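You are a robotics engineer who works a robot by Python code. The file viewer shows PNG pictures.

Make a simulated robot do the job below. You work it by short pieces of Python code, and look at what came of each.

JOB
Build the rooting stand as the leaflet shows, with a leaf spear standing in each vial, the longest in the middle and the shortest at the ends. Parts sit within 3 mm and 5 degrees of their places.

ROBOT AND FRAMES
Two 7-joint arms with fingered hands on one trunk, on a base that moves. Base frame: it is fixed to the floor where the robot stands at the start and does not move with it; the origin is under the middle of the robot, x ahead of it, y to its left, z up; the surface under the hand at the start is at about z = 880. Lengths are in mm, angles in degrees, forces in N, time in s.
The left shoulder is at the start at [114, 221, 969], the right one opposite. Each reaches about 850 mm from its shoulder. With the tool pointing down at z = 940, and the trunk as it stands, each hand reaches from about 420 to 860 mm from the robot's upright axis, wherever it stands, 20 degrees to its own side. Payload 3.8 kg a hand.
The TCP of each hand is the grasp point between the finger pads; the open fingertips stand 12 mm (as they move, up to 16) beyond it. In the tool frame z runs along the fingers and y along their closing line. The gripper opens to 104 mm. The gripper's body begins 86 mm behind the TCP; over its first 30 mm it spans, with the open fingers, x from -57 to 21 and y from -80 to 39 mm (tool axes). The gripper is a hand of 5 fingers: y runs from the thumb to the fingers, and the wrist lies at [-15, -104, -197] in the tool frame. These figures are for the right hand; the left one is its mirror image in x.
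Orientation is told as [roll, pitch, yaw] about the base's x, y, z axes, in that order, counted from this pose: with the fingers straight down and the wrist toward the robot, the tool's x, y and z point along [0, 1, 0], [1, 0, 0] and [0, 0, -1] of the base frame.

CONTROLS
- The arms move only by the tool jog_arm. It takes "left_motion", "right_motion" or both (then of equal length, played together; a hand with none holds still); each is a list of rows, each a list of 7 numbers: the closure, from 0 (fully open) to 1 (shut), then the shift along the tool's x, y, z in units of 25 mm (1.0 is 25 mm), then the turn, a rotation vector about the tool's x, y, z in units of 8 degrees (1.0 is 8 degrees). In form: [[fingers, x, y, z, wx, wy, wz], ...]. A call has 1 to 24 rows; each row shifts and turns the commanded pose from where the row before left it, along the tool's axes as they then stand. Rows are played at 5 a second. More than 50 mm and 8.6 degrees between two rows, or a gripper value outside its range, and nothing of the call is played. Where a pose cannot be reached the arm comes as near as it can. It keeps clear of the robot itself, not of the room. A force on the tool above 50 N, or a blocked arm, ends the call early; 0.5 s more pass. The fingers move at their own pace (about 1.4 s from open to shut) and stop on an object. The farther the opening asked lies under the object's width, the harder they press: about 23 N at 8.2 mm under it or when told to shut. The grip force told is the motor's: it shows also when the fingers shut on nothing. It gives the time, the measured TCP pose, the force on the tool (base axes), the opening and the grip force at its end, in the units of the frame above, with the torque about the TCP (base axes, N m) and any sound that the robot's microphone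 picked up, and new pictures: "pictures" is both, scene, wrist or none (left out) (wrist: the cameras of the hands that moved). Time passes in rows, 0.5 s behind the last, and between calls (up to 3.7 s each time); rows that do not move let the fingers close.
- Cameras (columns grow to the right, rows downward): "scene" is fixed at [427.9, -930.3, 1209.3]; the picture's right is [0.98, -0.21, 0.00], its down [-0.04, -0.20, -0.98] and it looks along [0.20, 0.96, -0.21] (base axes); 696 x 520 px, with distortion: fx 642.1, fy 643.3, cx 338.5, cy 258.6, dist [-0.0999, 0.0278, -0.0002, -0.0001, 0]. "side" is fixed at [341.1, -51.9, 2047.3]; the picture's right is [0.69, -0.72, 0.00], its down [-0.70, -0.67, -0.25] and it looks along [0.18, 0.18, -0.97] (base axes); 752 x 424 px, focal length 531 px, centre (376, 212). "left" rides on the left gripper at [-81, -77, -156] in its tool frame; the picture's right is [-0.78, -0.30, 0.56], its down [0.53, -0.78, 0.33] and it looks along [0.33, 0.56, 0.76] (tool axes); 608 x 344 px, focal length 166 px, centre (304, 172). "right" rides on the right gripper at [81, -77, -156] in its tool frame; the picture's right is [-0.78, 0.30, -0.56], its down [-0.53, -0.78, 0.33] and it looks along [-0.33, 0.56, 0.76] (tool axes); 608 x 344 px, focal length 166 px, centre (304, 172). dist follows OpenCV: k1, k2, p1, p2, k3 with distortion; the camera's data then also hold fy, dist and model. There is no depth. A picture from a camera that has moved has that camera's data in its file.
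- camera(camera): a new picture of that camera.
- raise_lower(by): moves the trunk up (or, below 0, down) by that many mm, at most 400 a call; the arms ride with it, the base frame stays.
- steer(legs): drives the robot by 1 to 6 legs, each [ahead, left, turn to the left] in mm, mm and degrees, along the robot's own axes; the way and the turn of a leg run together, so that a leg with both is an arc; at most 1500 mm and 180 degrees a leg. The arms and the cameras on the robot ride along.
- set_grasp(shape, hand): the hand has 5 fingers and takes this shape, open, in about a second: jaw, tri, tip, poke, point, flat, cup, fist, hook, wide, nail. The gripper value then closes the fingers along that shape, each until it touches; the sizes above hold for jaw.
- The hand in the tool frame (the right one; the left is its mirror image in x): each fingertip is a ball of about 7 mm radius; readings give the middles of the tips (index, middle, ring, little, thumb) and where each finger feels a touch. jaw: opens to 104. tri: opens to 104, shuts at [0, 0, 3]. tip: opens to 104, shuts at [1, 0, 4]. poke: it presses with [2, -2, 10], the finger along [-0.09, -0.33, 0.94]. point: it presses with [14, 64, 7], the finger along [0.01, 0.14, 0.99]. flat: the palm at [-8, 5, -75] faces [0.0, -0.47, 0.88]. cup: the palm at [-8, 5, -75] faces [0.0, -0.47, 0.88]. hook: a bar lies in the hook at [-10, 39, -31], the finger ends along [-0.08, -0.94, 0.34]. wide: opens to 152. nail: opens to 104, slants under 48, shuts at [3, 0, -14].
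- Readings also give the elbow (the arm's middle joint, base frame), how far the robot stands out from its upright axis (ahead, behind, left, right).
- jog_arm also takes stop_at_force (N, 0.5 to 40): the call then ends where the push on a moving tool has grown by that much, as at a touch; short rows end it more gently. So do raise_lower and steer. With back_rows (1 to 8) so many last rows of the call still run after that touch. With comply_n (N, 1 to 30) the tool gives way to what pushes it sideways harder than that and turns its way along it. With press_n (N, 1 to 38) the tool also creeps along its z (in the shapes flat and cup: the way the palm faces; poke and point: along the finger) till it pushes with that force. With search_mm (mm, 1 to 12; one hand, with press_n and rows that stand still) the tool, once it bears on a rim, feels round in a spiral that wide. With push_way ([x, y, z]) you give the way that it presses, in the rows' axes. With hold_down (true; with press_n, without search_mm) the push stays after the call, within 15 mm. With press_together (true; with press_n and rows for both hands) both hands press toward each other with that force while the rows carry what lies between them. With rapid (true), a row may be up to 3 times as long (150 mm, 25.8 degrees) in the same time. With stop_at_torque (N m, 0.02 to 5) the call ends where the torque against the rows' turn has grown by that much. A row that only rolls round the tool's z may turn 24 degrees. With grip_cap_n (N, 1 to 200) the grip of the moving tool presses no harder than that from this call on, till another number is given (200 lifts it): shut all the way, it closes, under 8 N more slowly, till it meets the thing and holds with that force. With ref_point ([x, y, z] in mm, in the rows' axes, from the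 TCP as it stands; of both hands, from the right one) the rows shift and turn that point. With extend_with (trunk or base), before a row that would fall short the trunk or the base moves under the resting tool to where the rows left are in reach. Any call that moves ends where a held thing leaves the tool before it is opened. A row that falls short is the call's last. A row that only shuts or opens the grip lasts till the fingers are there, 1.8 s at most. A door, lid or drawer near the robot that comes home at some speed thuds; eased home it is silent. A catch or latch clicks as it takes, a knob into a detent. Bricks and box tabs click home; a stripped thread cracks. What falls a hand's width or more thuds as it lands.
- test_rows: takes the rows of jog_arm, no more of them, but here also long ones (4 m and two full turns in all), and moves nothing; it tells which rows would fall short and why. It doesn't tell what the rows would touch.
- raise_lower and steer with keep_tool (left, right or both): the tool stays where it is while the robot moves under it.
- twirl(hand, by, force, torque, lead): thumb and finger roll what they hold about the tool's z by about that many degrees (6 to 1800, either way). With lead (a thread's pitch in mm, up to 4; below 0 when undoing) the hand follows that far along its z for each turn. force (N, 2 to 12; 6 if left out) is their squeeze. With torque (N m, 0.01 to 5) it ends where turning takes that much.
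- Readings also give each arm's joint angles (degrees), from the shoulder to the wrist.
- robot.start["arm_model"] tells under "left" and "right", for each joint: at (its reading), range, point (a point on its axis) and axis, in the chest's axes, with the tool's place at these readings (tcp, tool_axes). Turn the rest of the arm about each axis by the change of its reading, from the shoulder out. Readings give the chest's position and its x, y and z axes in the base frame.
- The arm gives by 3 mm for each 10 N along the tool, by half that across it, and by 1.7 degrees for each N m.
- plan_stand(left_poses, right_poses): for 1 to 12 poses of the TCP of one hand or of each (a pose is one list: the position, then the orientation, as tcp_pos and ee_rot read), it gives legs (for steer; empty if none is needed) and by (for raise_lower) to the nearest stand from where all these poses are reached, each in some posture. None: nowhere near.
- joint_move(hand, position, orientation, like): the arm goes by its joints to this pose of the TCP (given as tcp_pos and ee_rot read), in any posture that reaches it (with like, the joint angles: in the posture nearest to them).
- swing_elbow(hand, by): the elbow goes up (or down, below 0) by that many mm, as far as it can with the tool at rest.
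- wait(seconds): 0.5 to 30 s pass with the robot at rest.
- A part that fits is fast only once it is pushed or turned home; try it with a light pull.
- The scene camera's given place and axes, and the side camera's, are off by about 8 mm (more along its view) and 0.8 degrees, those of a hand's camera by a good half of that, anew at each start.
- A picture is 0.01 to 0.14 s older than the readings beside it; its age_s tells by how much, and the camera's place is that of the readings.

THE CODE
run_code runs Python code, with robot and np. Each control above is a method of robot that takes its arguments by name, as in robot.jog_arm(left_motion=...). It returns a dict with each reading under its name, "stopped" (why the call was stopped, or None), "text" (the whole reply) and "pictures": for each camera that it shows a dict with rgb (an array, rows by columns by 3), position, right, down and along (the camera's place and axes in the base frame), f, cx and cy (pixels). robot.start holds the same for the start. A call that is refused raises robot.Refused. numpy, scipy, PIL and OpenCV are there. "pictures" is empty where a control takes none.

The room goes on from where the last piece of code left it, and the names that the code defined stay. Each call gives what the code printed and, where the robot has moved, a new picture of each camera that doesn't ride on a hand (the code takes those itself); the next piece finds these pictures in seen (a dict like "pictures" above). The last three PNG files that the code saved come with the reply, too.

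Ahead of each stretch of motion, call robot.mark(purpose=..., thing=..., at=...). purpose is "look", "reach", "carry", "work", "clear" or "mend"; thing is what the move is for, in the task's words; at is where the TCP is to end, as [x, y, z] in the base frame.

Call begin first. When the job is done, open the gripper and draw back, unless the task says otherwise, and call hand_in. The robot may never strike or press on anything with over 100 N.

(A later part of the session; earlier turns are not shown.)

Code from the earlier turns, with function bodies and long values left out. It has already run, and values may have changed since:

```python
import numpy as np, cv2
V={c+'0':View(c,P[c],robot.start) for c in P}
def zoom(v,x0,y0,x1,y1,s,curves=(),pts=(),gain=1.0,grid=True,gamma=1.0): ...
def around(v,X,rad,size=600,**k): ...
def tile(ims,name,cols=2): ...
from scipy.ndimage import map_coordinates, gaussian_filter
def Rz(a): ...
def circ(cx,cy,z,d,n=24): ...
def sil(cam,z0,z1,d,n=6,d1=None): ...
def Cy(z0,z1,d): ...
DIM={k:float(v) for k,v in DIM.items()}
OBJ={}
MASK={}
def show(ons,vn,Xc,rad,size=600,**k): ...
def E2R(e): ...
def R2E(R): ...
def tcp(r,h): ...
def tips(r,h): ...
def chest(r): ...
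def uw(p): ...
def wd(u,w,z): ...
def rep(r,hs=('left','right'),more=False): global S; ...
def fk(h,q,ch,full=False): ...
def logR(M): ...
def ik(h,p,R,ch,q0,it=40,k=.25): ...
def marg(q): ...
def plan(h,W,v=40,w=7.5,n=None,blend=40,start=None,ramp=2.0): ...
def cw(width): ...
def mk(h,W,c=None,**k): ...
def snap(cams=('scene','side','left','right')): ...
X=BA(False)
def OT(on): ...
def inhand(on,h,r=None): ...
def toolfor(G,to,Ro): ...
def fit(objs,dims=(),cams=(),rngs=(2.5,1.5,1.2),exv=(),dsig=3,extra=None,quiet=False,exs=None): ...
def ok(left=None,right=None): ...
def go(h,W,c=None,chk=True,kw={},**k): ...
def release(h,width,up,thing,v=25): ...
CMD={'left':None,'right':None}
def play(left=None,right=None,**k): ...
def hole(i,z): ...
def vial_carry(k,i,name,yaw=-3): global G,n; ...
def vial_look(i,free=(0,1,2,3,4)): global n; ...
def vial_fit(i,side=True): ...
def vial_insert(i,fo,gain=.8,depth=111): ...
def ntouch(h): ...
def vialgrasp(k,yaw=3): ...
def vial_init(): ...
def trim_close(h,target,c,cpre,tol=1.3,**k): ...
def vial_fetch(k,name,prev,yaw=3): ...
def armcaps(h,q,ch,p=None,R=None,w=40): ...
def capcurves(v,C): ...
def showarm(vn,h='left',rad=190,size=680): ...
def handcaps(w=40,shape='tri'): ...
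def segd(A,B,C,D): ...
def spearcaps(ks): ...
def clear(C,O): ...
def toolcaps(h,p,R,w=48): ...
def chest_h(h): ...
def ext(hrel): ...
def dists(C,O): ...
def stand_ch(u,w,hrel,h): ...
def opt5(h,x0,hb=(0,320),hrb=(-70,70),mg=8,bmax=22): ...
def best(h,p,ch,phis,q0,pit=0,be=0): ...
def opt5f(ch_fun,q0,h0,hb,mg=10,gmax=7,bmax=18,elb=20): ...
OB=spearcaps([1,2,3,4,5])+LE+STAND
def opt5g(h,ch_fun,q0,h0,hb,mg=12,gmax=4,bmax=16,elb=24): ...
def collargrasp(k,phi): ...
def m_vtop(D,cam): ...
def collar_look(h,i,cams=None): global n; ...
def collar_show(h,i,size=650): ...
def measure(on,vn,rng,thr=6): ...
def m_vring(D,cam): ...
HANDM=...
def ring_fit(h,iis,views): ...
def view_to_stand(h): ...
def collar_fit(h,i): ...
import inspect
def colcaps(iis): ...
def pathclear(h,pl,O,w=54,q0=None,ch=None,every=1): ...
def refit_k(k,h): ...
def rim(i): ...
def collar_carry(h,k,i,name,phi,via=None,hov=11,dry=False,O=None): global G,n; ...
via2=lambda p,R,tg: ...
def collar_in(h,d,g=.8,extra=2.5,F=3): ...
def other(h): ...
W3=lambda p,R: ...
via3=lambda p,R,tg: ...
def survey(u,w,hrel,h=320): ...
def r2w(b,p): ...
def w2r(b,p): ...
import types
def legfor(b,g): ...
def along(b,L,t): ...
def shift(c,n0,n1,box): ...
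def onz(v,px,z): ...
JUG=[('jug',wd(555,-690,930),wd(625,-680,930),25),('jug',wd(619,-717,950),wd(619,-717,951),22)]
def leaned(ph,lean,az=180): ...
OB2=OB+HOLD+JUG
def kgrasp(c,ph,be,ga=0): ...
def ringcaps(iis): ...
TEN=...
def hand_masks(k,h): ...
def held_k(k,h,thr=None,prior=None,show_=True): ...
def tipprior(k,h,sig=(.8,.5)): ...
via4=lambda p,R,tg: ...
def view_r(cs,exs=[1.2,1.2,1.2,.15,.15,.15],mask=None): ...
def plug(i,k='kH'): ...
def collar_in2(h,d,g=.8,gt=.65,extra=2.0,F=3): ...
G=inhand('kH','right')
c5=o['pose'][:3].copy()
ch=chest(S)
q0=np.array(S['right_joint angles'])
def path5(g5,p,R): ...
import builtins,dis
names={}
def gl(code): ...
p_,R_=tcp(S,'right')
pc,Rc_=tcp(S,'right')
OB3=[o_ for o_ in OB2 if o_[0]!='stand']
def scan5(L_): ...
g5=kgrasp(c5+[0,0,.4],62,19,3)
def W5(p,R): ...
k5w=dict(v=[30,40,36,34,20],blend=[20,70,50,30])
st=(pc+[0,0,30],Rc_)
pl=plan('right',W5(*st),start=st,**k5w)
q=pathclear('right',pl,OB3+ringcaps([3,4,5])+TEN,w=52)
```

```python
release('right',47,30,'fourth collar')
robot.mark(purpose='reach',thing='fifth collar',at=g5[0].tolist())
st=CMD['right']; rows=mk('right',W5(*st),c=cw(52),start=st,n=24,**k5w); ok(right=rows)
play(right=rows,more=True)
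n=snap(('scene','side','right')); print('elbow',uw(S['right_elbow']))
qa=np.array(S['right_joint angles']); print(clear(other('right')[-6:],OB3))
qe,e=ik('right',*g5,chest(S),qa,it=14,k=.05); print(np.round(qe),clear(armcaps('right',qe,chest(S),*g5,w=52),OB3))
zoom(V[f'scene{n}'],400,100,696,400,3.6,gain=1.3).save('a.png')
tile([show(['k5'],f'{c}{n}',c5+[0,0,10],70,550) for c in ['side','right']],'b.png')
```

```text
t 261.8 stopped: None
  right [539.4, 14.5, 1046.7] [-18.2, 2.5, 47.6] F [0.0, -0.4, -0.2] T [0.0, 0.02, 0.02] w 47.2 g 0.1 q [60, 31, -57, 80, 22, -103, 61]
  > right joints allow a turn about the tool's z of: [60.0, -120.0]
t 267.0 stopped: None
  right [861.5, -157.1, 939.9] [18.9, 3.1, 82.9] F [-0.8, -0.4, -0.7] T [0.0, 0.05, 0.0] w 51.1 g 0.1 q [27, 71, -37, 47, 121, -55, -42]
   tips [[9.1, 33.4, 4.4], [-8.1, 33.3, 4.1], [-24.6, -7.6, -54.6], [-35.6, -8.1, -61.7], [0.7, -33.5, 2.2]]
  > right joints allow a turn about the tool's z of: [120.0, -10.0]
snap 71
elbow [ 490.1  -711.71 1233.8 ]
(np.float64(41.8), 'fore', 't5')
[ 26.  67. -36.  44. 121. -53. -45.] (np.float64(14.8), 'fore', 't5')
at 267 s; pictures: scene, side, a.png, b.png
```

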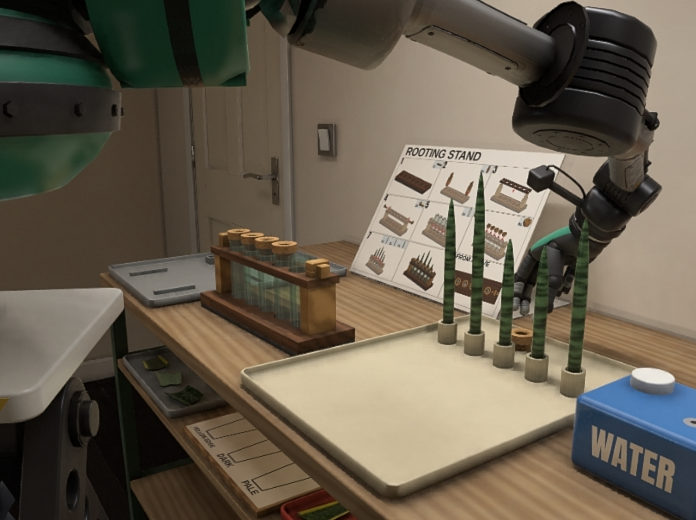

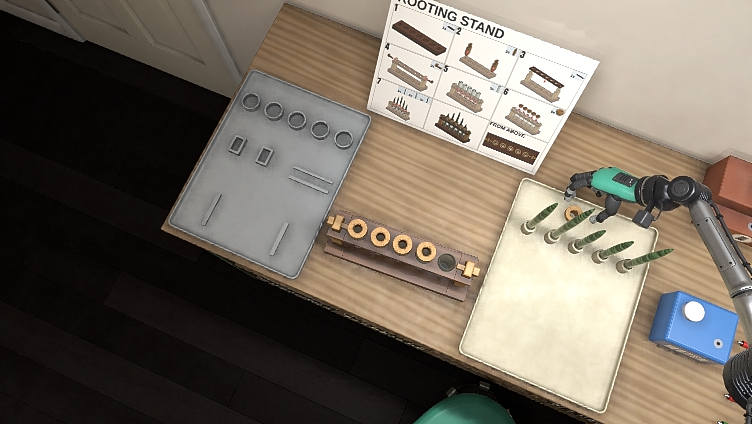

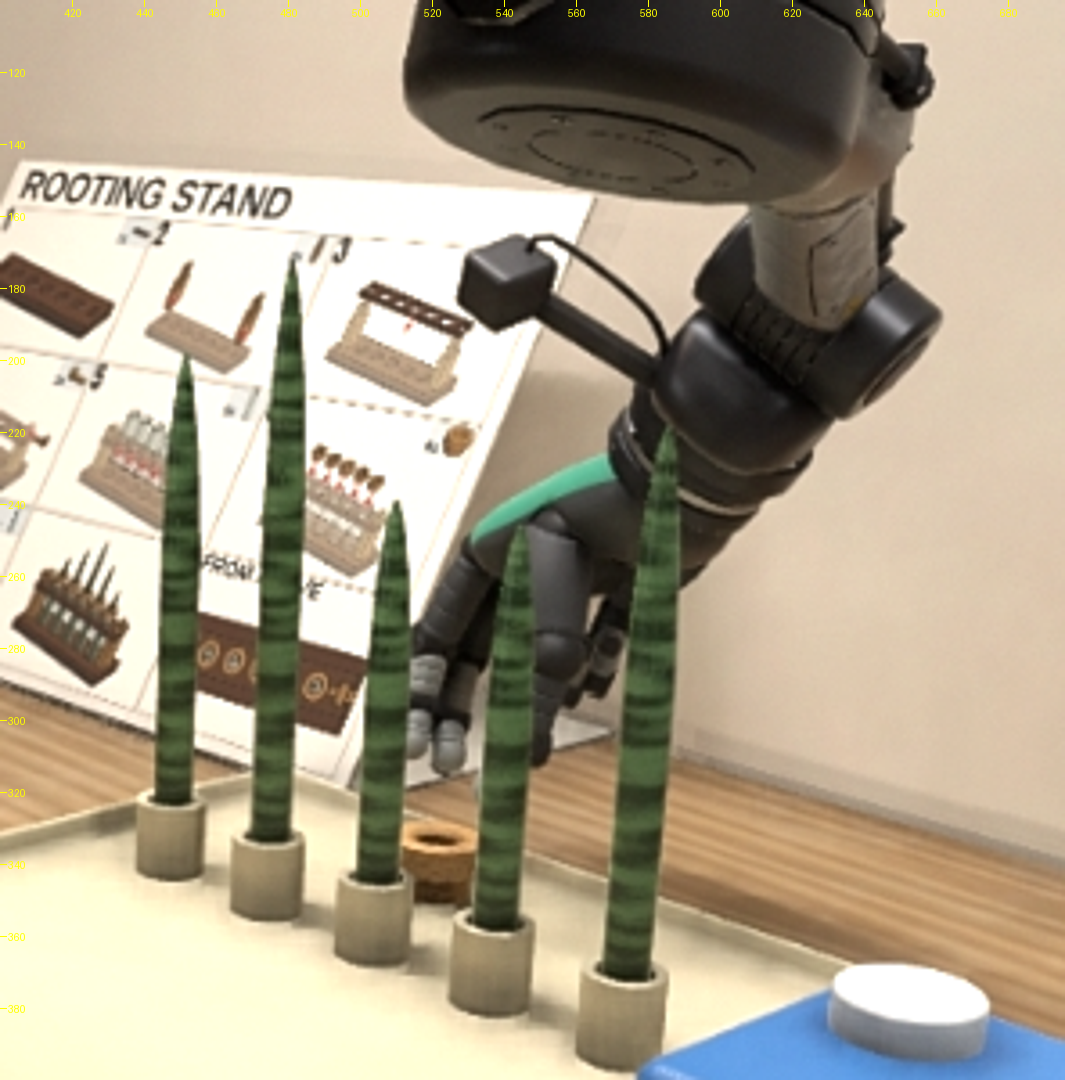

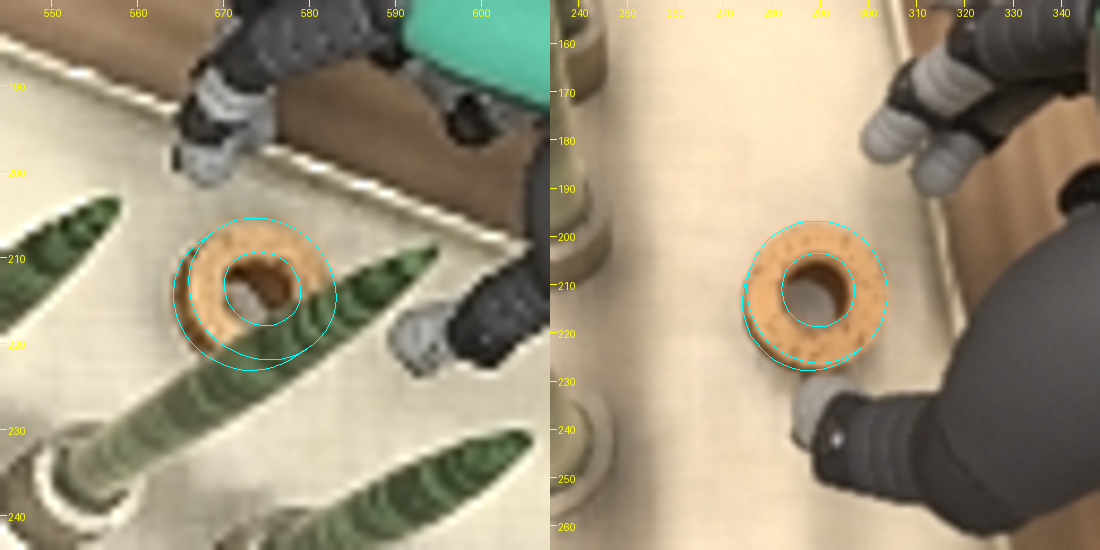

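```python
print('tray rim',uw(onz(V[f'right{n}'],(314,196),900)),uw(onz(V[f'side{n}'],(590,203.5),900)))
o=OBJ['k5']; o['views']=[f'scene{n}',f'side{n}',f'right{n}']; o['free']=[0,1]; o['pose'][2]=909.8; o['keep']=lambda P,vn:np.hypot(P[:,0],P[:,1])>11
MASK[('k5',f'scene{n}')]=[[(495,300),(516,300),(516,370),(495,370)],[(531,300),(550,300),(550,370),(531,370)]]
MASK[('k5',f'side{n}')]=[[(560,226),(585,209),(592,215),(566,232)]]
MASK[('k5',f'right{n}')]=[[(283,228),(300,228),(300,245),(283,245)]]
fit(['k5'],rngs=(1.8,1.2)); c5=o['pose'][:3].copy()
g5=kgrasp(c5+[0,0,.3],62,19,3); p,R=tcp(S,'right')
go('right',[(g5[0],R)],c=cw(52),v=7,ramp=1.5,kw=dict(stop_at_force=2.5,more=True))
n=snap(('scene','side','right'))
print(g5[0]-tcp(S,'right')[0], tips(S,'right')[[0,1,4]]-c5, clear(other('right'),OB3))
tile([zoom(V[f'scene{n}'],470,160,680,370,2.8,gain=1.3),show(['k5'],f'right{n}',c5,55,588)],'a.png')
```

```text
tray rim [ 779.61 -430.65  900.  ] [ 778.81 -477.47  900.  ]
k5 [ 851.73 -156.73  909.8     0.      0.      0.  ] sd [0.18 0.18]
k5/scene71:21,0.18 k5/side71:24,0.41 k5/right71:42,0.21
t 269.2 stopped: None
  right [852.8, -157.3, 907.6] [18.8, 3.1, 82.9] F [0.8, 0.3, -0.5] T [0.03, -0.02, 0.03] w 51.1 g 0.1 q [26, 67, -36, 45, 121, -53, -44]
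   tips [[9.1, 33.4, 4.4], [-8.1, 33.3, 4.1], [-24.6, -7.6, -54.6], [-35.6, -8.1, -61.7], [0.7, -33.5, 2.2]]
  > right joints allow a turn about the tool's z of: [120.0, -10.0]
snap 72
[-0.04 -0.09  0.15] [[ -4.77  33.7   -5.24]
 [ 11.44  31.29 -10.48]
 [ -4.44 -33.7   -2.24]] (np.float64(14.6), 'fore', 't5')
at 269 s; pictures: scene, side, a.png
```

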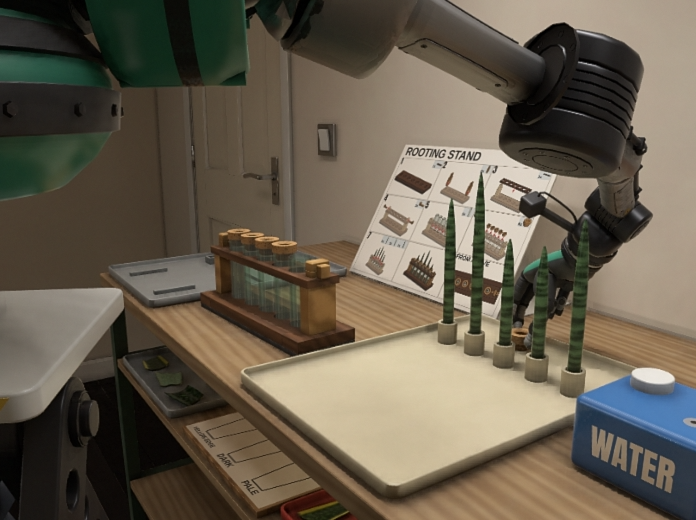

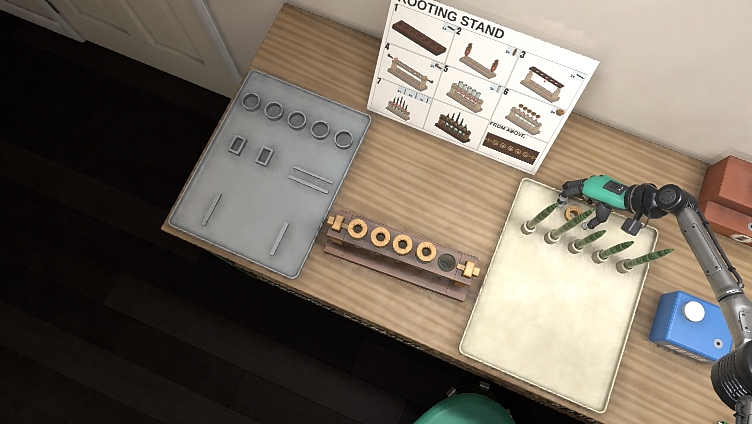

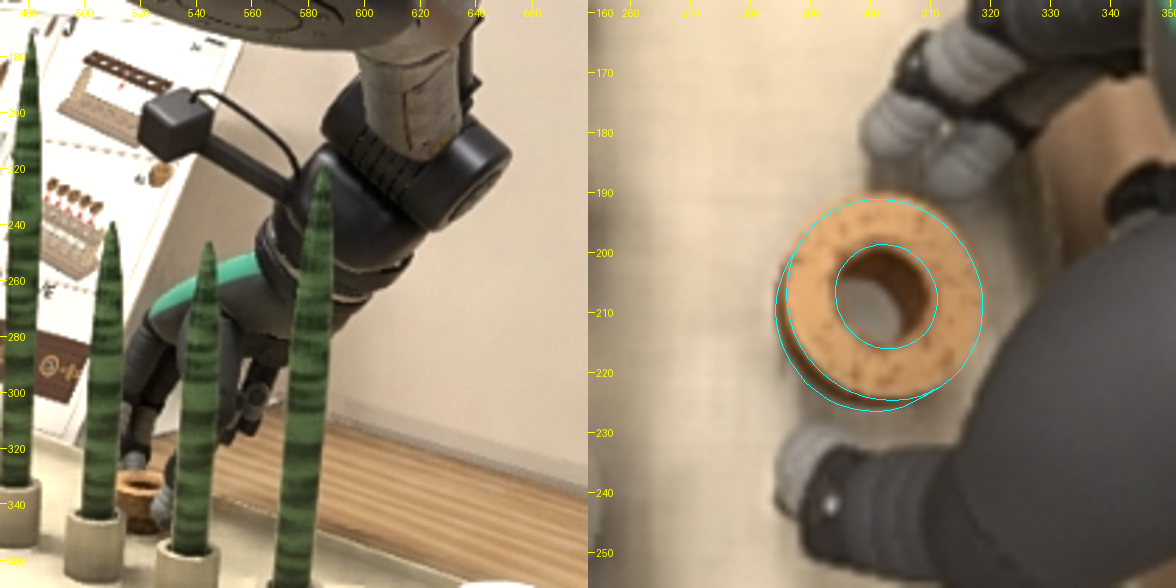

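```python
play(right=[[.85,0,0,0,0,0,0]],more=True,grip_cap_n=10)
n=snap(('scene','side','right'))
o=OBJ['k5']; o['views']=[f'scene{n}',f'side{n}',f'right{n}']; o['free']=[0,1,2,3,4]
MASK[('k5',f'scene{n}')]=[[(495,300),(516,300),(516,370),(495,370)],[(525,300),(550,300),(550,370),(525,370)]]
MASK[('k5',f'side{n}')]=[[(560,226),(585,209),(592,215),(566,232)],[(578,200),(600,200),(600,230),(578,230)],[(560,195),(585,195),(585,208),(560,208)]]
MASK[('k5',f'right{n}')]=[[(283,219),(300,221),(315,224),(315,245),(283,245)]]
fit(['k5'],rngs=(2,1.3,1.2),extra=tipprior('k5','right',(.4,.2)),exv=[f'right{n}'],exs=[.8,.8,.8,.05,.05,.05])
Gk=inhand('k5','right'); print(Gk[1],np.degrees(np.arcsin(Gk[0][:2,2])))
Rk,tk=OT('k5'); print((tips(S,'right')[[0,1,4]]-tk)@Rk)
tile([show(['k5'],f'{c}{n}',tk-[0,0,8],40,450,gain=1.2) for c in ['scene','side','right']],'a.png',cols=3)
```

```text
t 270.5 stopped: None
  right [852.8, -157.5, 908.5] [18.8, 3.1, 82.9] F [-0.8, 0.2, 1.2] T [0.04, -0.01, 0.02] w 30.1 g 10.8 q [26, 67, -36, 45, 121, -53, -44]
   tips [[9.2, 20.9, 4.3], [-8.8, 22.1, 3.8], [-25.4, -7.3, -60.3], [-34.5, -7.3, -67.0], [1.2, -25.0, 3.2]]
  > left_mean force: [0.26, -0.08, -0.23]
  > right_mean force: [0.28, -0.17, 0.34]
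  > right_touch: [[5.6, 17.3, 3.3], [-8.0, 16.6, 4.6], -, -, [-0.5, -19.3, 3.5]]
  > right joints allow a turn about the tool's z of: [120.0, -10.0]
snap 73
k5 [ 851.8  -158.26  911.06   -2.23    2.8     0.  ] sd [0.46 0.24 0.39 1.53 1.89]
right73 [ 1.54  1.35 -0.21 -0.02  0.02 -0.  ]
k5/scene73:9,0.23 k5/side73:13,0.66 k5/right73:32,0.14
[ 1.66 -1.01 -2.09] [16.3  -0.54]
[[ -6.2   22.84  -4.22]
 [ 11.22  21.79  -8.8 ]
 [ -4.06 -23.71  -4.98]]
at 271 s; pictures: scene, side, a.png
```

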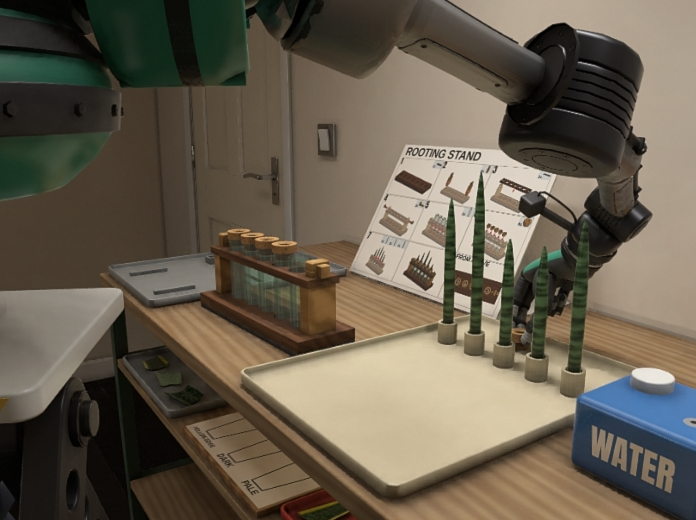

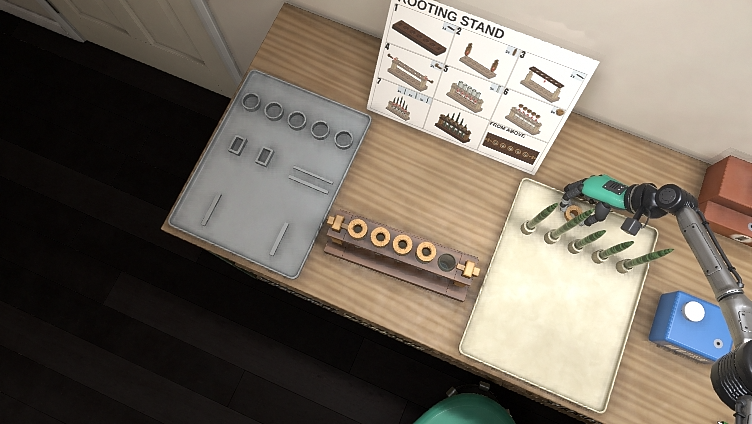

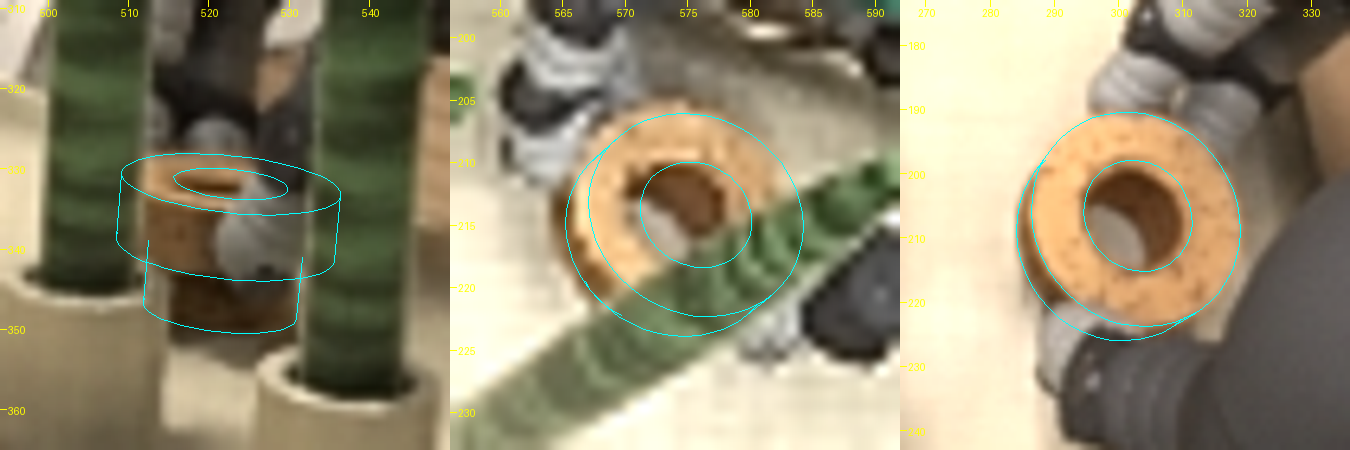

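```python
o['pose'][3:5]*=.6
via5=lambda p,R,tg:[(p+wd(7,-2,35),R),(p+wd(22,-4,110),R),(np.r_[(p+wd(30,-3,0))[:2],1205],R),(wd(600,-375,1195),Rz(-20)@R),(np.r_[tg[0][:2]+wd(12,-18,0)[:2],1085],tg[1])]
def collar_carry(h,k,i,name,phi,via=None,hov=11,dry=False,O=None,vs=None,bl=None):
    global G,n
    G=inhand(k,h); p,R=tcp(S,h)
    yv=R[:,1]; Rv=Rz(21+phi-np.degrees(np.arctan2(yv[1],yv[0]))+OBJ[k]['pose'][5]); tg=toolfor(G,np.r_[rim(i)[:2],1006.5+DIM['ch']+DIM['qh']+hov],Rv)
    W=via(p,R,tg)+[(tg[0]+[0,0,12],tg[1]),tg]
    kw=dict(v=vs,blend=bl,start=CMD[h])
    print('target',tg[0],R2E(tg[1]))
    if dry: pl=plan(h,W,**kw); print(len(pl[0])); return pathclear(h,pl,O or OB,w=32)
    robot.mark(purpose='carry',thing=name,at=(tg[0]-[0,0,hov+DIM['qh']]).tolist())
    go(h,W,kw=dict(more=True),**kw)
    return collar_look(h,i)
k5c=dict(vs=[24,40,46,46,46,30,10],bl=[15,30,50,70,30,8],hov=10)
q=collar_carry('right','k5',5,'fifth collar',20,via5,dry=True,O=OB3+ringcaps([3,4])+TEN,**k5c)
```

```text
target [ 561.02  -30.15 1036.93] [17.3   1.56 40.92]
21
([852, -156, 908], np.float64(0.0), 42, 14.0, 'fore', 't5')
([854, -156, 913], np.float64(0.0), 43, 18.5, 'fore', 't5')
([857, -156, 931], np.float64(0.0), 44, 33.0, 'fore', 't5')
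([863, -156, 961], np.float64(0.0), 44, 47.8, 'thumb', 't3')
([871, -154, 1000], np.float64(0.0), 46, 54.8, 'thumb', 't3')
([876, -153, 1042], np.float64(0.0), 47, 62.0, 'tip', 't3')
([877, -152, 1087], np.float64(0.0), 48, 70.2, 'tip', 't3')
([879, -151, 1133], np.float64(0.0), 42, 82.8, 'tip', 't2')
([877, -150, 1179], np.float64(0.0), 35, 89.4, 'tip', 't2')
([842, -146, 1202], np.float64(0.0), 43, 73.4, 'tip', 't2')
([796, -143, 1200], np.float64(0.0), 46, 51.5, 'tip', 't2')
([750, -139, 1198], np.float64(0.0), 40, 53.6, 'tip', 't2')
([707, -130, 1188], np.float64(0.0), 35, 66.4, 'curl', 't2')
([669, -113, 1168], np.float64(0.0), 29, 72.3, 'curl', 't2')
([639, -91, 1142], np.float64(0.0), 27, 85.4, 'curl', 't1')
([610, -68, 1115], np.float64(0.0), 27, 96.1, 'curl', 't1')
([584, -47, 1089], np.float64(0.0), 24, 69.2, 'tip', 'ten-1')
([569, -36, 1065], np.float64(0.0), 18, 47.8, 'tip', 'c4')
([561, -30, 1047], np.float64(0.0), 14, 27.1, 'tip', 'c4')
([561, -30, 1039], np.float64(0.0), 13, 21.2, 'tip', 'c4')
([561, -30, 1037], np.float64(0.0), 13, 19.5, 'tip', 'c4')
at 271 s; pictures: none, as the robot has not moved
```

```python
collar_carry('right','k5',5,'fifth collar',20,via5,**k5c)
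o=OBJ['c4']; o['pose']=np.r_[rim(4)[:2],1019.3,0,0,0]; o['free']=[0,1,2]; o['views']=['side72','scene72']; o['keep']=OBJ['c3']['keep']; fit(['c4'],rngs=(1.5,1.2))
view_r([3,4],mask=[(608,130),(343,130),(295,168),(291,186),(281,198),(280,214),(284,226),(286,245),(330,260),(608,344)])
held_k('kH','right',[(283,219),(300,221),(315,224),(315,245),(283,245)],show_=False)
d=plug(5); Rk,tk=OT('kH'); print((tips(S,'right')[[0,1,4]]-tk)@Rk)
tile([show(['kH','w5','c4'],f'{c}{n}',hole(5,1015),50,600,gain=1.4) for c in ['scene','right']],'a.png')
```

```text
target [ 561.02  -30.15 1036.93] [17.3   1.56 40.92]
t 274.9 stopped: None
  right [560.5, -30.5, 1036.7] [17.2, 1.3, 41.0] F [-0.1, 0.6, 0.1] T [-0.02, 0.0, -0.01] w 31.1 g 6.6 q [33, 57, -38, 110, 30, -78, 88]
   tips [[9.2, 20.9, 4.3], [-8.8, 22.1, 3.8], [-25.0, -3.7, -66.3], [-37.5, -6.5, -71.1], [-0.1, -23.8, 3.6]]
  > right_touch: [[4.9, 16.3, 3.3], [-8.3, 17.1, 4.1], -, -, [0.0, -19.4, 2.3]]
  > right joints allow a turn about the tool's z of: [110.0, -60.0]
snap 74
c4 [ 541.49   13.09 1019.39    0.      0.      0.  ] sd [0.25 0.34 0.24]
c4/side72:24,0.10 c4/scene72:32,0.16
right74 [-0.25  0.31  0.34 -0.09 -0.03  0.04]
top_/right74:21,0.17 b_/right74:24,0.07 c3_/right74:42,0.17 c4_/right74:43,0.20
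kH [ 561.16  -30.2  1038.8     0.3     3.27  -41.82] sd [0.22 0.26 0.23 0.95 0.89]
kH/scene74:44,0.14 kH/right74:29,0.14
in hand [ 0.43  0.65 -2.09] axis in tool [13.91 -1.18]
plug vs rim [0.87 0.48 9.4 ] axis [ 1.05 -3.11]
[[ -7.43  21.27  -4.51]
 [ 10.16  20.16  -8.37]
 [ -3.95 -24.26  -5.14]]
at 275 s; pictures: scene, side, a.png
```

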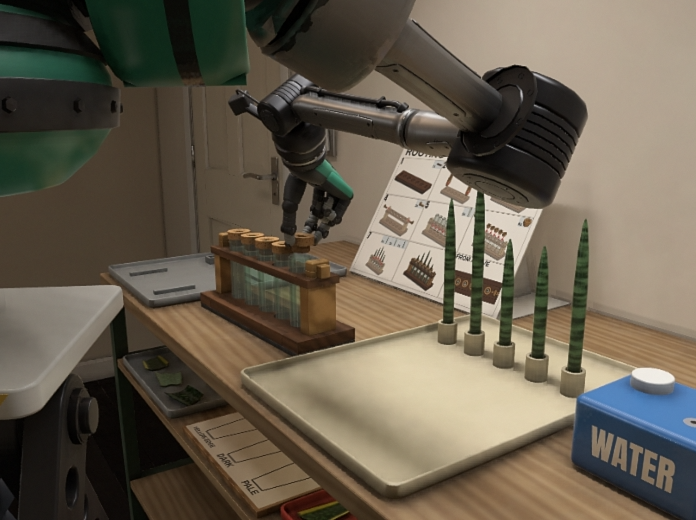

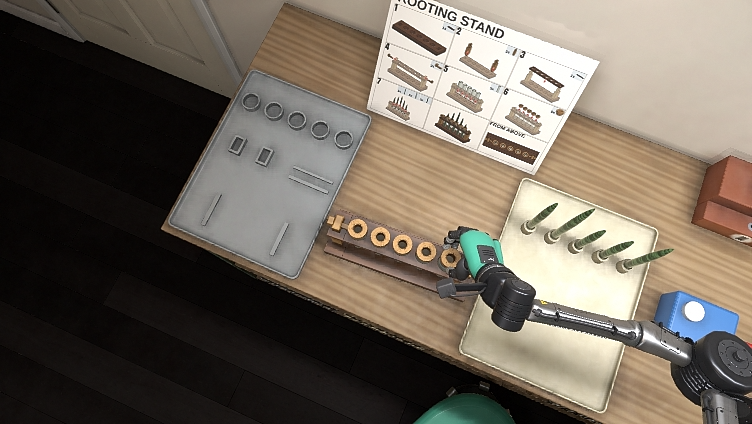

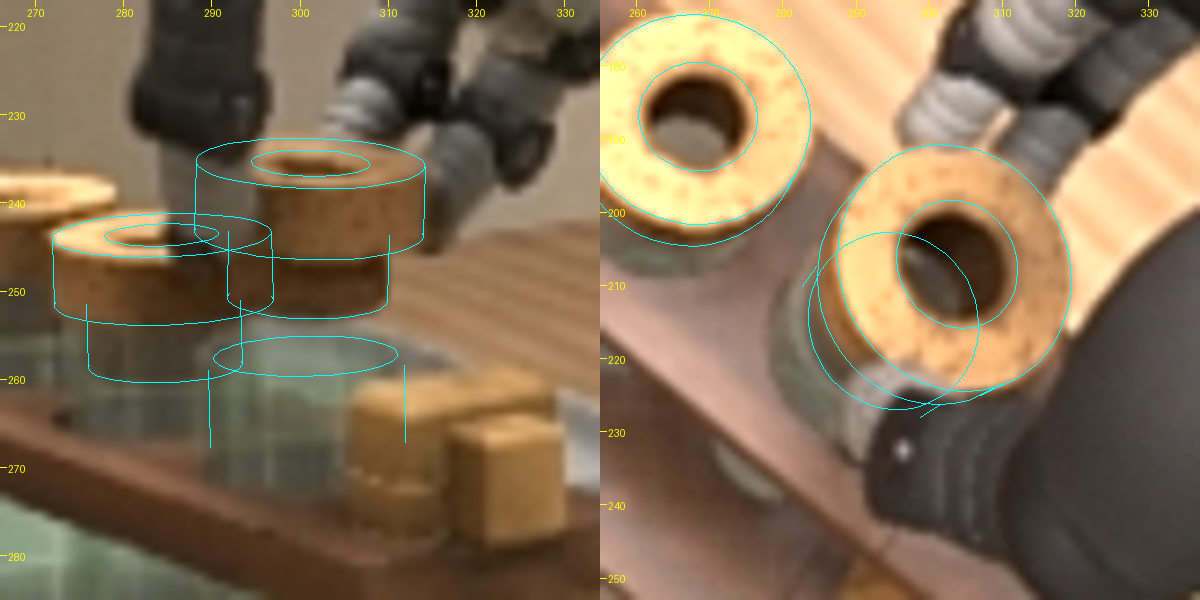

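```python
G=inhand('kH','right')
collar_in2('right',d,g=.6,gt=.7)
collar_look('right',5); V[f'right{n}'].ex=V['right74'].ex.copy(); print(OBJ['kH']['pose'],uw(S['right_elbow']))
tile([show(['kH','w5'],f'{c}{n}',hole(5,1015),50,550,gain=1.4) for c in ['scene','right']]+[around(V[f'{c}{n}'],hole(5,1015),50,550,gain=1.4) for c in ['scene','right']],'a.png')
zoom(V['scene69'],430,160,610,410,5,gain=1.5).save('b.png')
```

```text
seat z expected 1017.1
t 277.1 stopped: stopped in row 7 (right hand): the force on the tool changed by as much as was asked; the commanded pose now lies on the row's line, as far along as the tool got
  right [560.5, -29.5, 1016.6] [14.9, 1.3, 40.8] F [0.5, -0.2, 2.4] T [-0.02, 0.01, 0.03] w 29.7 g 9.6 q [33, 55, -40, 108, 28, -78, 87]
   tips [[9.2, 20.9, 4.3], [-8.8, 22.1, 3.8], [-25.0, -3.7, -66.3], [-37.5, -6.5, -71.1], [-0.1, -23.8, 3.6]]
  > right_touch: [[5.8, 17.4, 2.9], [-9.3, 16.4, 3.8], -, -, [-0.4, -17.7, 3.5]]
  > right joints allow a turn about the tool's z of: [110.0, -60.0]
  > stopped in row 7 (right hand): the force on the tool changed by as much as was asked; the commanded pose now lies on the row's line, as far along as the tool got
snap 75
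[ 561.11  -29.14 1018.71    0.01    0.99  -41.98] [ 471.55 -650.92 1179.8 ]
at 277 s; pictures: scene, side, a.png, b.png
```

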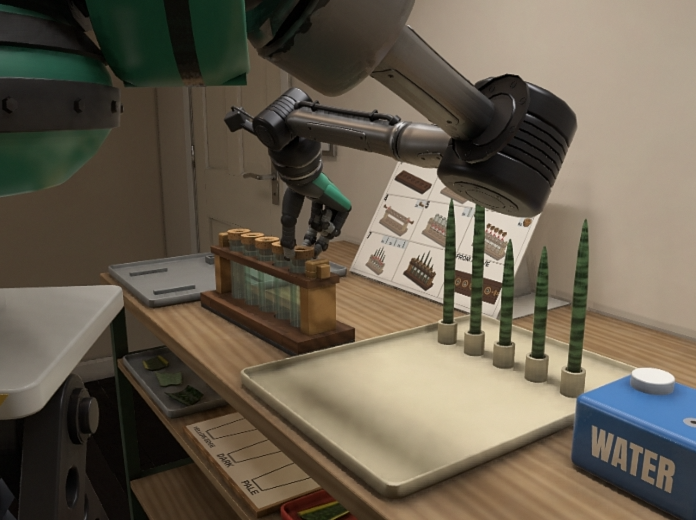

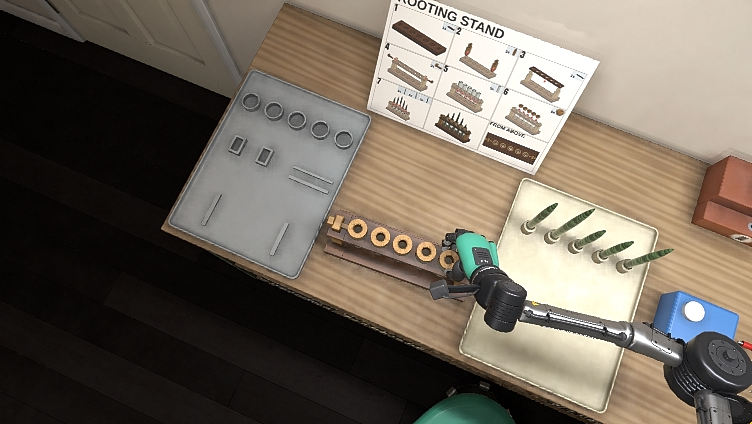

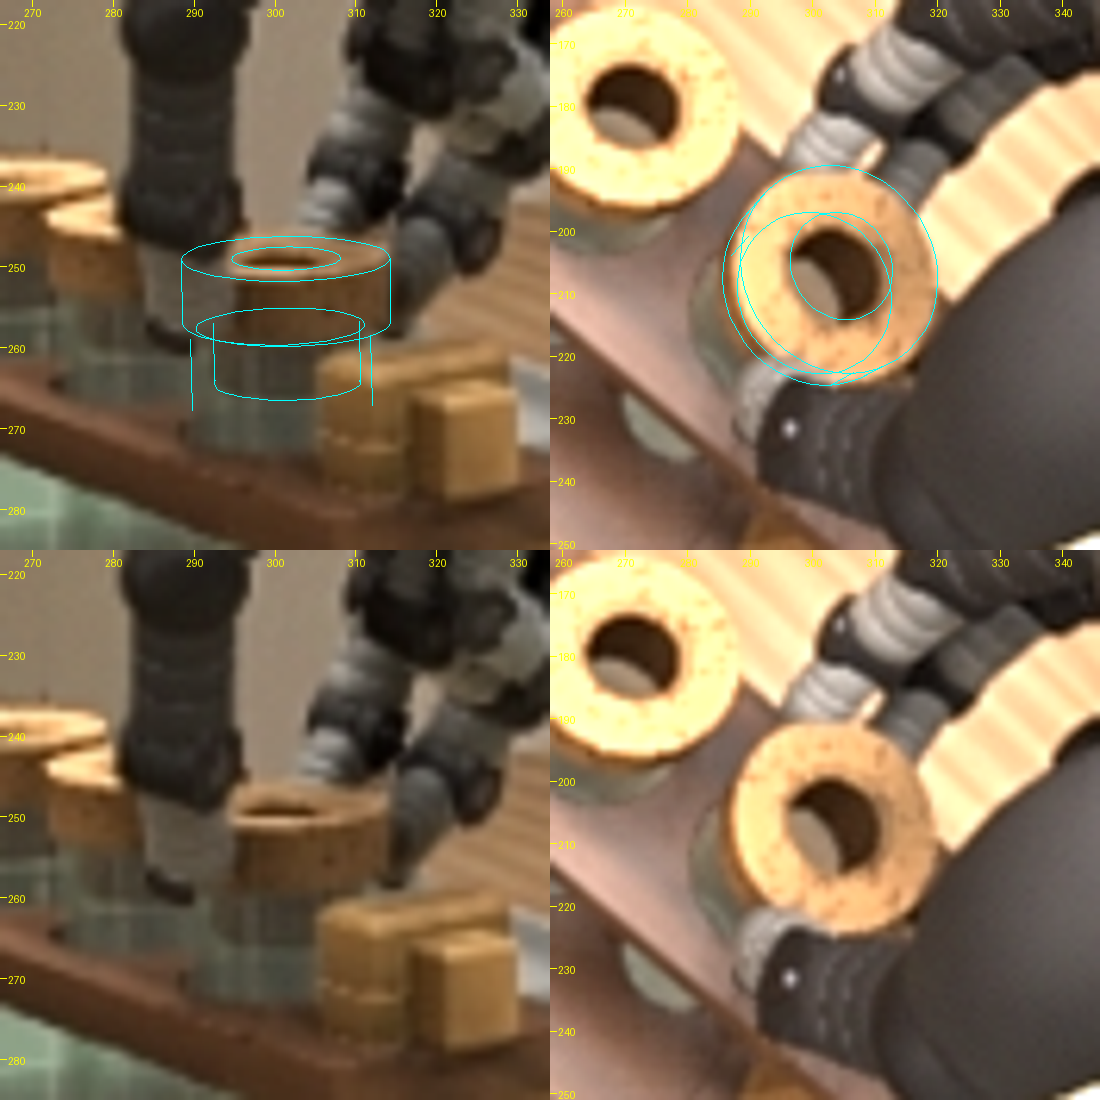

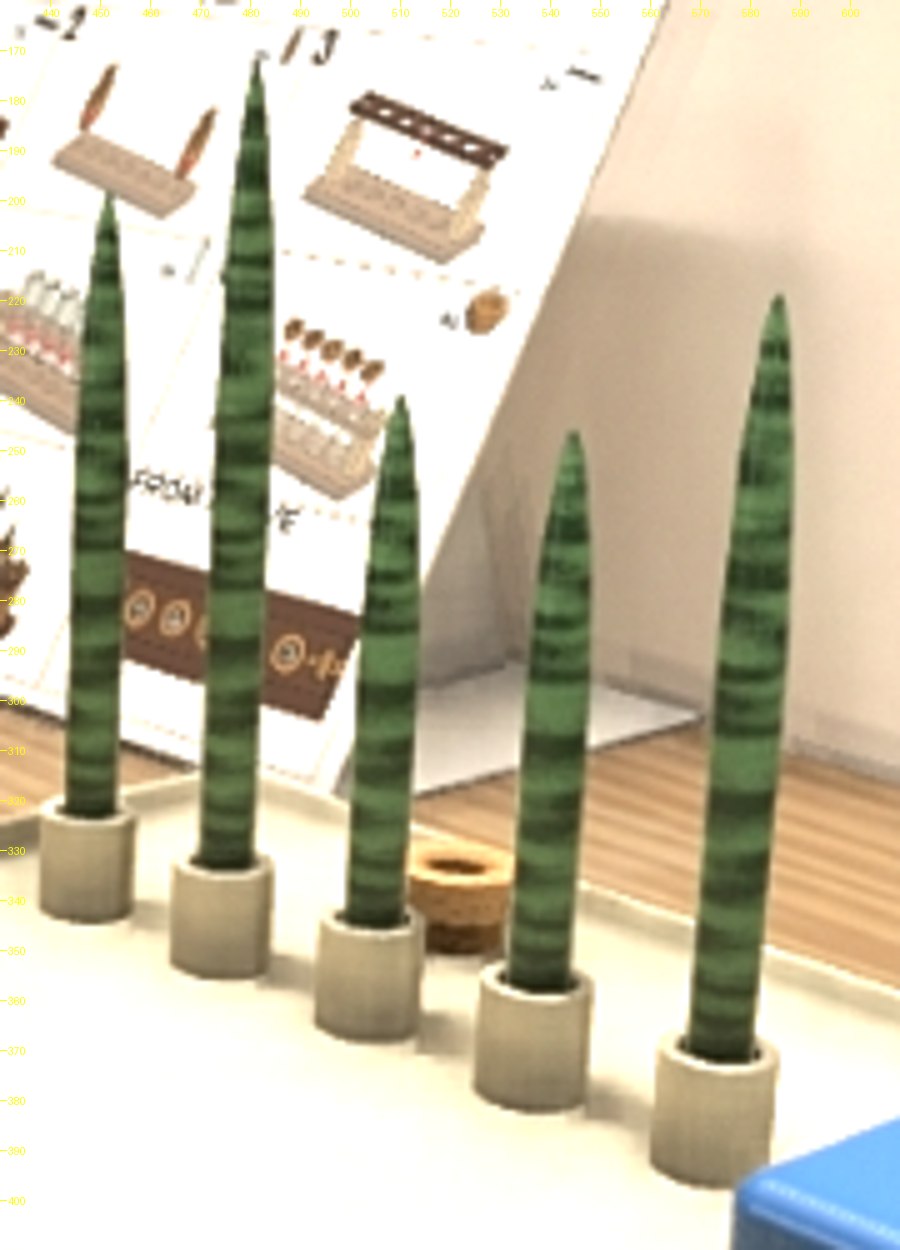

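```python
OBJ['c5']=dict(OBJ['kH'])
vs_=V['scene69']; im=vs_.rgb.astype(float)
def prof(k,vn='scene69'):
    v_=V[vn]; im=v_.rgb.astype(float); t=X[f't{k}']; b0=np.r_[X[f'u{k}'][:2],913]; out=[]
    cam=v_.pose()[1]
    for s in list(range(3,60,4))+list(range(62,int(t[2]-918),10)):
        P=t+(b0-t)*s/(t[2]-913); dv=P-cam; sd=np.cross(dv,[0,0,1]); sd/=np.linalg.norm(sd)
        xs=np.arange(-14,14.01,.1); pr=0
        for dz in (-1,0,1):
            uv=v_.proj(P+xs[:,None]*sd+[0,0,dz]); pr=pr+map_coordinates(im[...,0],[uv[:,1]-.5,uv[:,0]-.5],order=3)/3
        g=np.gradient(gaussian_filter(pr,2)); l=xs[np.argmin(g[:150])]; r_=xs[130+np.argmax(g[130:])]
        out.append((s,round(r_-l,1),round((r_+l)/2,1)))
    return out
for k in (3,4,5,2,1): print(k,[(a,float(b_),float(c_)) for a,b_,c_ in prof(k)])
```

```text
3 [(3, 2.7, -0.3), (7, 5.1, -0.3), (11, 7.1, -0.1), (15, 7.9, -0.1), (19, 8.7, -0.1), (23, 9.9, 0.1), (27, 11.1, 0.2), (31, 11.8, 0.2), (35, 12.5, 0.1), (39, 12.5, 0.3), (43, 12.9, 0.4), (47, 13.5, 0.2), (51, 13.7, 0.4), (55, 14.3, 0.4), (59, 14.8, 0.5), (62, 14.4, 0.9), (72, 15.9, 0.6), (82, 15.3, 0.7), (92, 15.5, 0.9), (102, 19.0, -0.8), (112, 15.2, 1.2), (122, 14.9, 1.2), (132, 14.7, 1.0)]
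4 [(3, 3.1, -0.3), (7, 5.7, -0.2), (11, 6.3, -0.1), (15, 7.7, 0.0), (19, 8.9, -0.2), (23, 9.7, -0.1), (27, 10.6, -0.0), (31, 11.8, -0.1), (35, 12.1, 0.0), (39, 12.2, 0.2), (43, 12.4, 0.4), (47, 13.2, 0.2), (51, 13.4, 0.4), (55, 14.0, 0.3), (59, 14.3, 0.5), (62, 14.4, 0.6), (72, 15.2, 0.7), (82, 15.4, 0.5), (92, 14.8, 0.9), (102, 15.3, 0.7), (112, 15.1, 1.0), (122, 14.5, 1.3), (132, 14.8, 1.4)]
5 [(3, 3.0, -0.6), (7, 5.0, -0.5), (11, 6.3, -0.6), (15, 6.6, -0.4), (19, 7.7, -0.5), (23, 8.8, -0.6), (27, 9.1, -0.5), (31, 10.6, -0.3), (35, 11.5, -0.4), (39, 12.0, -0.2), (43, 12.2, -0.1), (47, 12.8, -0.1), (51, 12.7, -0.1), (55, 13.2, -0.3), (59, 13.3, -0.1), (62, 13.8, -0.2), (72, 15.0, -0.1), (82, 15.3, 0.2), (92, 15.4, 0.3), (102, 14.9, 0.5), (112, 15.4, 0.7), (122, 15.3, 0.6), (132, 14.7, 0.7), (142, 14.7, 0.6), (152, 15.4, 0.8), (162, 15.4, 0.7), (172, 14.9, 0.8)]
2 [(3, 2.1, 0.6), (7, 4.0, 0.9), (11, 5.2, 0.6), (15, 5.9, 0.8), (19, 7.3, 0.7), (23, 7.8, 1.0), (27, 8.9, 0.5), (31, 9.1, 0.6), (35, 9.9, 0.5), (39, 11.1, 0.7), (43, 11.7, 0.9), (47, 12.4, 0.9), (51, 12.6, 0.9), (55, 13.2, 0.8), (59, 14.0, 0.5), (62, 13.2, 1.1), (72, 14.1, 0.9), (82, 14.3, 1.2), (92, 15.5, 1.0), (102, 15.2, 1.2), (112, 15.3, 0.8), (122, 15.6, 1.0), (132, 15.3, 1.1), (142, 14.6, 1.3), (152, 18.6, -1.7), (162, 16.4, 2.6), (172, 14.6, 1.0), (182, 15.1, 1.3), (192, 15.3, 1.3), (202, 14.9, 1.2), (212, 14.9, 1.4)]
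1 [(3, 2.7, 0.7), (7, 4.3, 0.4), (11, 6.6, 0.5), (15, 6.8, 0.6), (19, 8.0, 0.2), (23, 8.6, 0.4), (27, 9.9, 0.7), (31, 10.9, 0.4), (35, 11.1, 0.5), (39, 11.8, 0.5), (43, 12.5, 0.3), (47, 19.0, -2.6), (51, 13.2, 0.7), (55, 13.5, 0.8), (59, 13.8, 0.9), (62, 13.9, 0.9), (72, 15.2, 0.9), (82, 15.2, 1.1), (92, 15.1, 0.9), (102, 15.3, 0.7), (112, 15.2, 0.8), (122, 15.4, 1.0), (132, 14.1, 0.7), (142, 14.8, 0.9), (152, 14.9, 1.1), (162, 14.2, 0.6), (172, 15.2, 1.3)]
at 277 s; pictures: none, as the robot has not moved
```

```python
PF=np.array([[.025,3.4],[.05,5.4],[.1,8.1],[.15,10.3],[.2,12.0],[.3,13.6],[.43,15.1],[.55,15.3],[.7,15.1],[.85,14.8],[1,14.6]])
SL={1:208.,2:248.,3:168.,4:168.,5:208.}
def sdia(k,s): return np.interp(s/SL[k],PF[:,0],PF[:,1])
def mk_spear(Ls):
    def m(D,cam): # origin: tip; body along -z
        e=[]
        for (f0,d0),(f1,d1) in zip(PF[:-1],PF[1:]): e+=sil(cam,-f0*Ls,-f1*Ls,d0,max(2,int((f1-f0)*Ls/6)),d1)
        e+=circ(0,0,-Ls,14.6,12)
        return e,[Cy(-Ls,-Ls*.6,14.4)]
    return m
for k in range(1,6):
    OBJ[f's{k}']=dict(model=mk_spear(SL[k]),pose=np.r_[X[f't{k}'],0,0,0],views=['scene69','side69','right63']+(['right64'] if k<4 else []),free=[0,1,2,3,4],keep=(lambda Ls:(lambda P,vn:P[:,2]>-Ls+34))(SL[k]))
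    MASK[(f's{k}','right63')]=HANDM['right']; MASK[(f's{k}','right64')]=HANDM['right']
fit([f's{k}' for k in range(1,6)],exv=['right63','right64'],exs=[1,1,1,.1,.1,.1],rngs=(2,1.3,1.2))
for k in range(1,6):
    Rk,tk=OT(f's{k}'); print(k,tk,tk-Rk[:,2]*SL[k],X[f'u{k}'])
cc=(X['t3']+X['u3'])/2+[0,0,30]
tile([show([f's{k}' for k in range(1,6)],vn,cc,170,640) for vn in ['scene69','side69']],'a.png')
```

```text
s1 [ 761.55 -103.64 1096.24    0.23   -0.      0.  ] sd [0.23 0.3  1.11 0.21 0.14]
s2 [ 781.46 -154.89 1135.89    0.27   -0.06    0.  ] sd [0.22 0.27 1.25 0.15 0.11]
s3 [ 801.25 -205.69 1056.15    0.14    0.05    0.  ] sd [0.25 0.27 0.75 0.24 0.21]
s4 [ 820.82 -256.7  1056.5    -0.05   -0.06    0.  ] sd [0.26 0.3  0.95 0.25 0.21]
s5 [ 840.36 -308.12 1096.76    0.24   -0.19    0.  ] sd [0.23 0.26 1.03 0.16 0.14]
right63 [ 0.92 -0.2  -0.56  0.02  0.04  0.01]
right64 [-0.88 -0.58  0.05 -0.01  0.   -0.02]
s1/scene69:58,0.09 s1/side69:57,0.09 s1/right63:58,0.30 s1/right64:24,0.21 s2/scene69:66,0.17 s2/side69:65,0.17 s2/right63:66,0.31 s2/right64:34,0.07 s3/scene69:46,0.08 s3/side69:46,0.10 s3/right63:45,0.30 s3/right64:46,0.19 s4/scene69:46,0.07 s4/side69:46,0.11 s4/right63:29,0.21 s5/scene69:58,0.08 s5/side69:58,0.18 s5/right63:29,0.18
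1 [ 761.55 -103.64 1096.24] [ 761.57 -102.8   888.24] [ 760.21 -103.54  912.82]
2 [ 781.46 -154.89 1135.89] [ 781.7  -153.71  887.89] [ 780.13 -153.7   913.02]
3 [ 801.25 -205.69 1056.15] [ 801.09 -205.29  888.15] [ 799.09 -206.12  913.12]
4 [ 820.82 -256.7  1056.5 ] [ 821.   -256.84  888.5 ] [ 819.22 -256.92  912.82]
5 [ 840.36 -308.12 1096.76] [ 841.04 -307.25  888.77] [ 839.09 -308.27  912.89]
at 277 s; pictures: a.png
```

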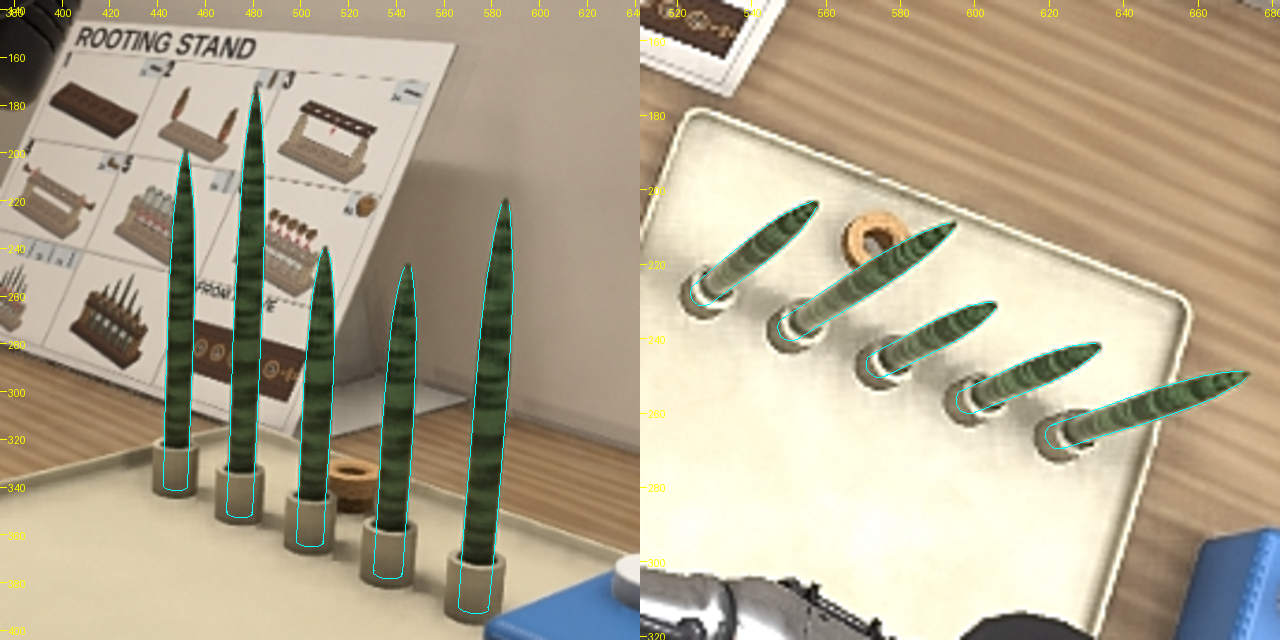

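```python
SL={1:209.5,2:249.5,3:169.5,4:169.5,5:209.5}; SS={1:45.,2:48.,3:26.,4:26.,5:45.}
for k in range(1,6):
    OBJ[f's{k}']['model']=mk_spear(SL[k]); Rk,tk=OT(f's{k}'); X[f't{k}']=tk.copy(); X[f'u{k}']=tk-Rk[:,2]*(tk[2]-913)
def sgrasp(k,ph):
    R=E2R([0,-1,21+ph]); Rk,tk=OT(f's{k}'); r_=sdia(k,SS[k])/2+6.3; yo=-.5+(r_-np.sqrt(r_**2-8.4**2))/2
    return (tk-Rk[:,2]*SS[k]-R@[0.3,yo,3.5],R)
LEFT=[1,2,3,4,5]; PLACED={}
def obst(skip=()):
    O=spearcaps([k for k in LEFT if k not in skip])+[o_ for o_ in OB if o_[0]=='leaf']+JUG+ringcaps([1,2,3,4,5])+TEN
    for i,k in PLACED.items():
        c_=OBJ[f'c{i}']['pose'][:2]; zt=889.5+SL[k]; O+=[(f'p{i}',np.r_[c_,zt],np.r_[c_,zt-35],5.5),(f'p{i}',np.r_[c_,zt-35],np.r_[c_,1015],8.5)]
    return O
ch=chest(S); q0=np.array(S['right_joint angles'])
for ph in [0,10,20,30,40]:
    p,R=sgrasp(3,ph); q,e=ik('right',p,R,ch,q0,it=60,k=.05)
    C_=armcaps('right',q,ch,p,R,w=36); O_=obst([3]); D_=dists(C_,O_); i=np.argsort(D_.min(1))[:4]
    print(ph,np.round(p,1),np.round(q),round(marg(q)),[(C_[j][0],O_[D_[j].argmin()][0],round(D_[j].min())) for j in i])
```

```text
0 [ 800.  -206.4 1033.6] [ 12. 104. -36. 113.  50. -62. 100.] 31 [('curl', 't4', 9), ('curl', 't4', 14), ('curl', 't4', 21), ('curl', 't4', 24)]
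10 [ 800.2 -206.6 1033.6] [ 12. 108. -40. 114.  50. -51.  94.] 30 [('curl', 't4', 9), ('curl', 't4', 20), ('curl', 't4', 21), ('palm', 't2', 28)]
20 [ 800.4 -206.8 1033.6] [ 12. 111. -43. 113.  51. -40.  87.] 31 [('curl', 't4', 11), ('curl', 't4', 20), ('fing', 't2', 25), ('palm', 't2', 27)]
30 [ 800.6 -206.9 1033.6] [ 13. 114. -46. 112.  53. -30.  77.] 32 [('curl', 't4', 14), ('fing', 't2', 21), ('curl', 't4', 21), ('fing', 't2', 22)]
40 [ 800.8 -207.  1033.6] [ 10. 116. -47. 110.  60. -20.  64.] 31 [('fing', 't2', 16), ('fing', 't2', 17), ('tip', 't2', 18), ('curl', 't4', 20)]
at 277 s; pictures: none, as the robot has not moved
```

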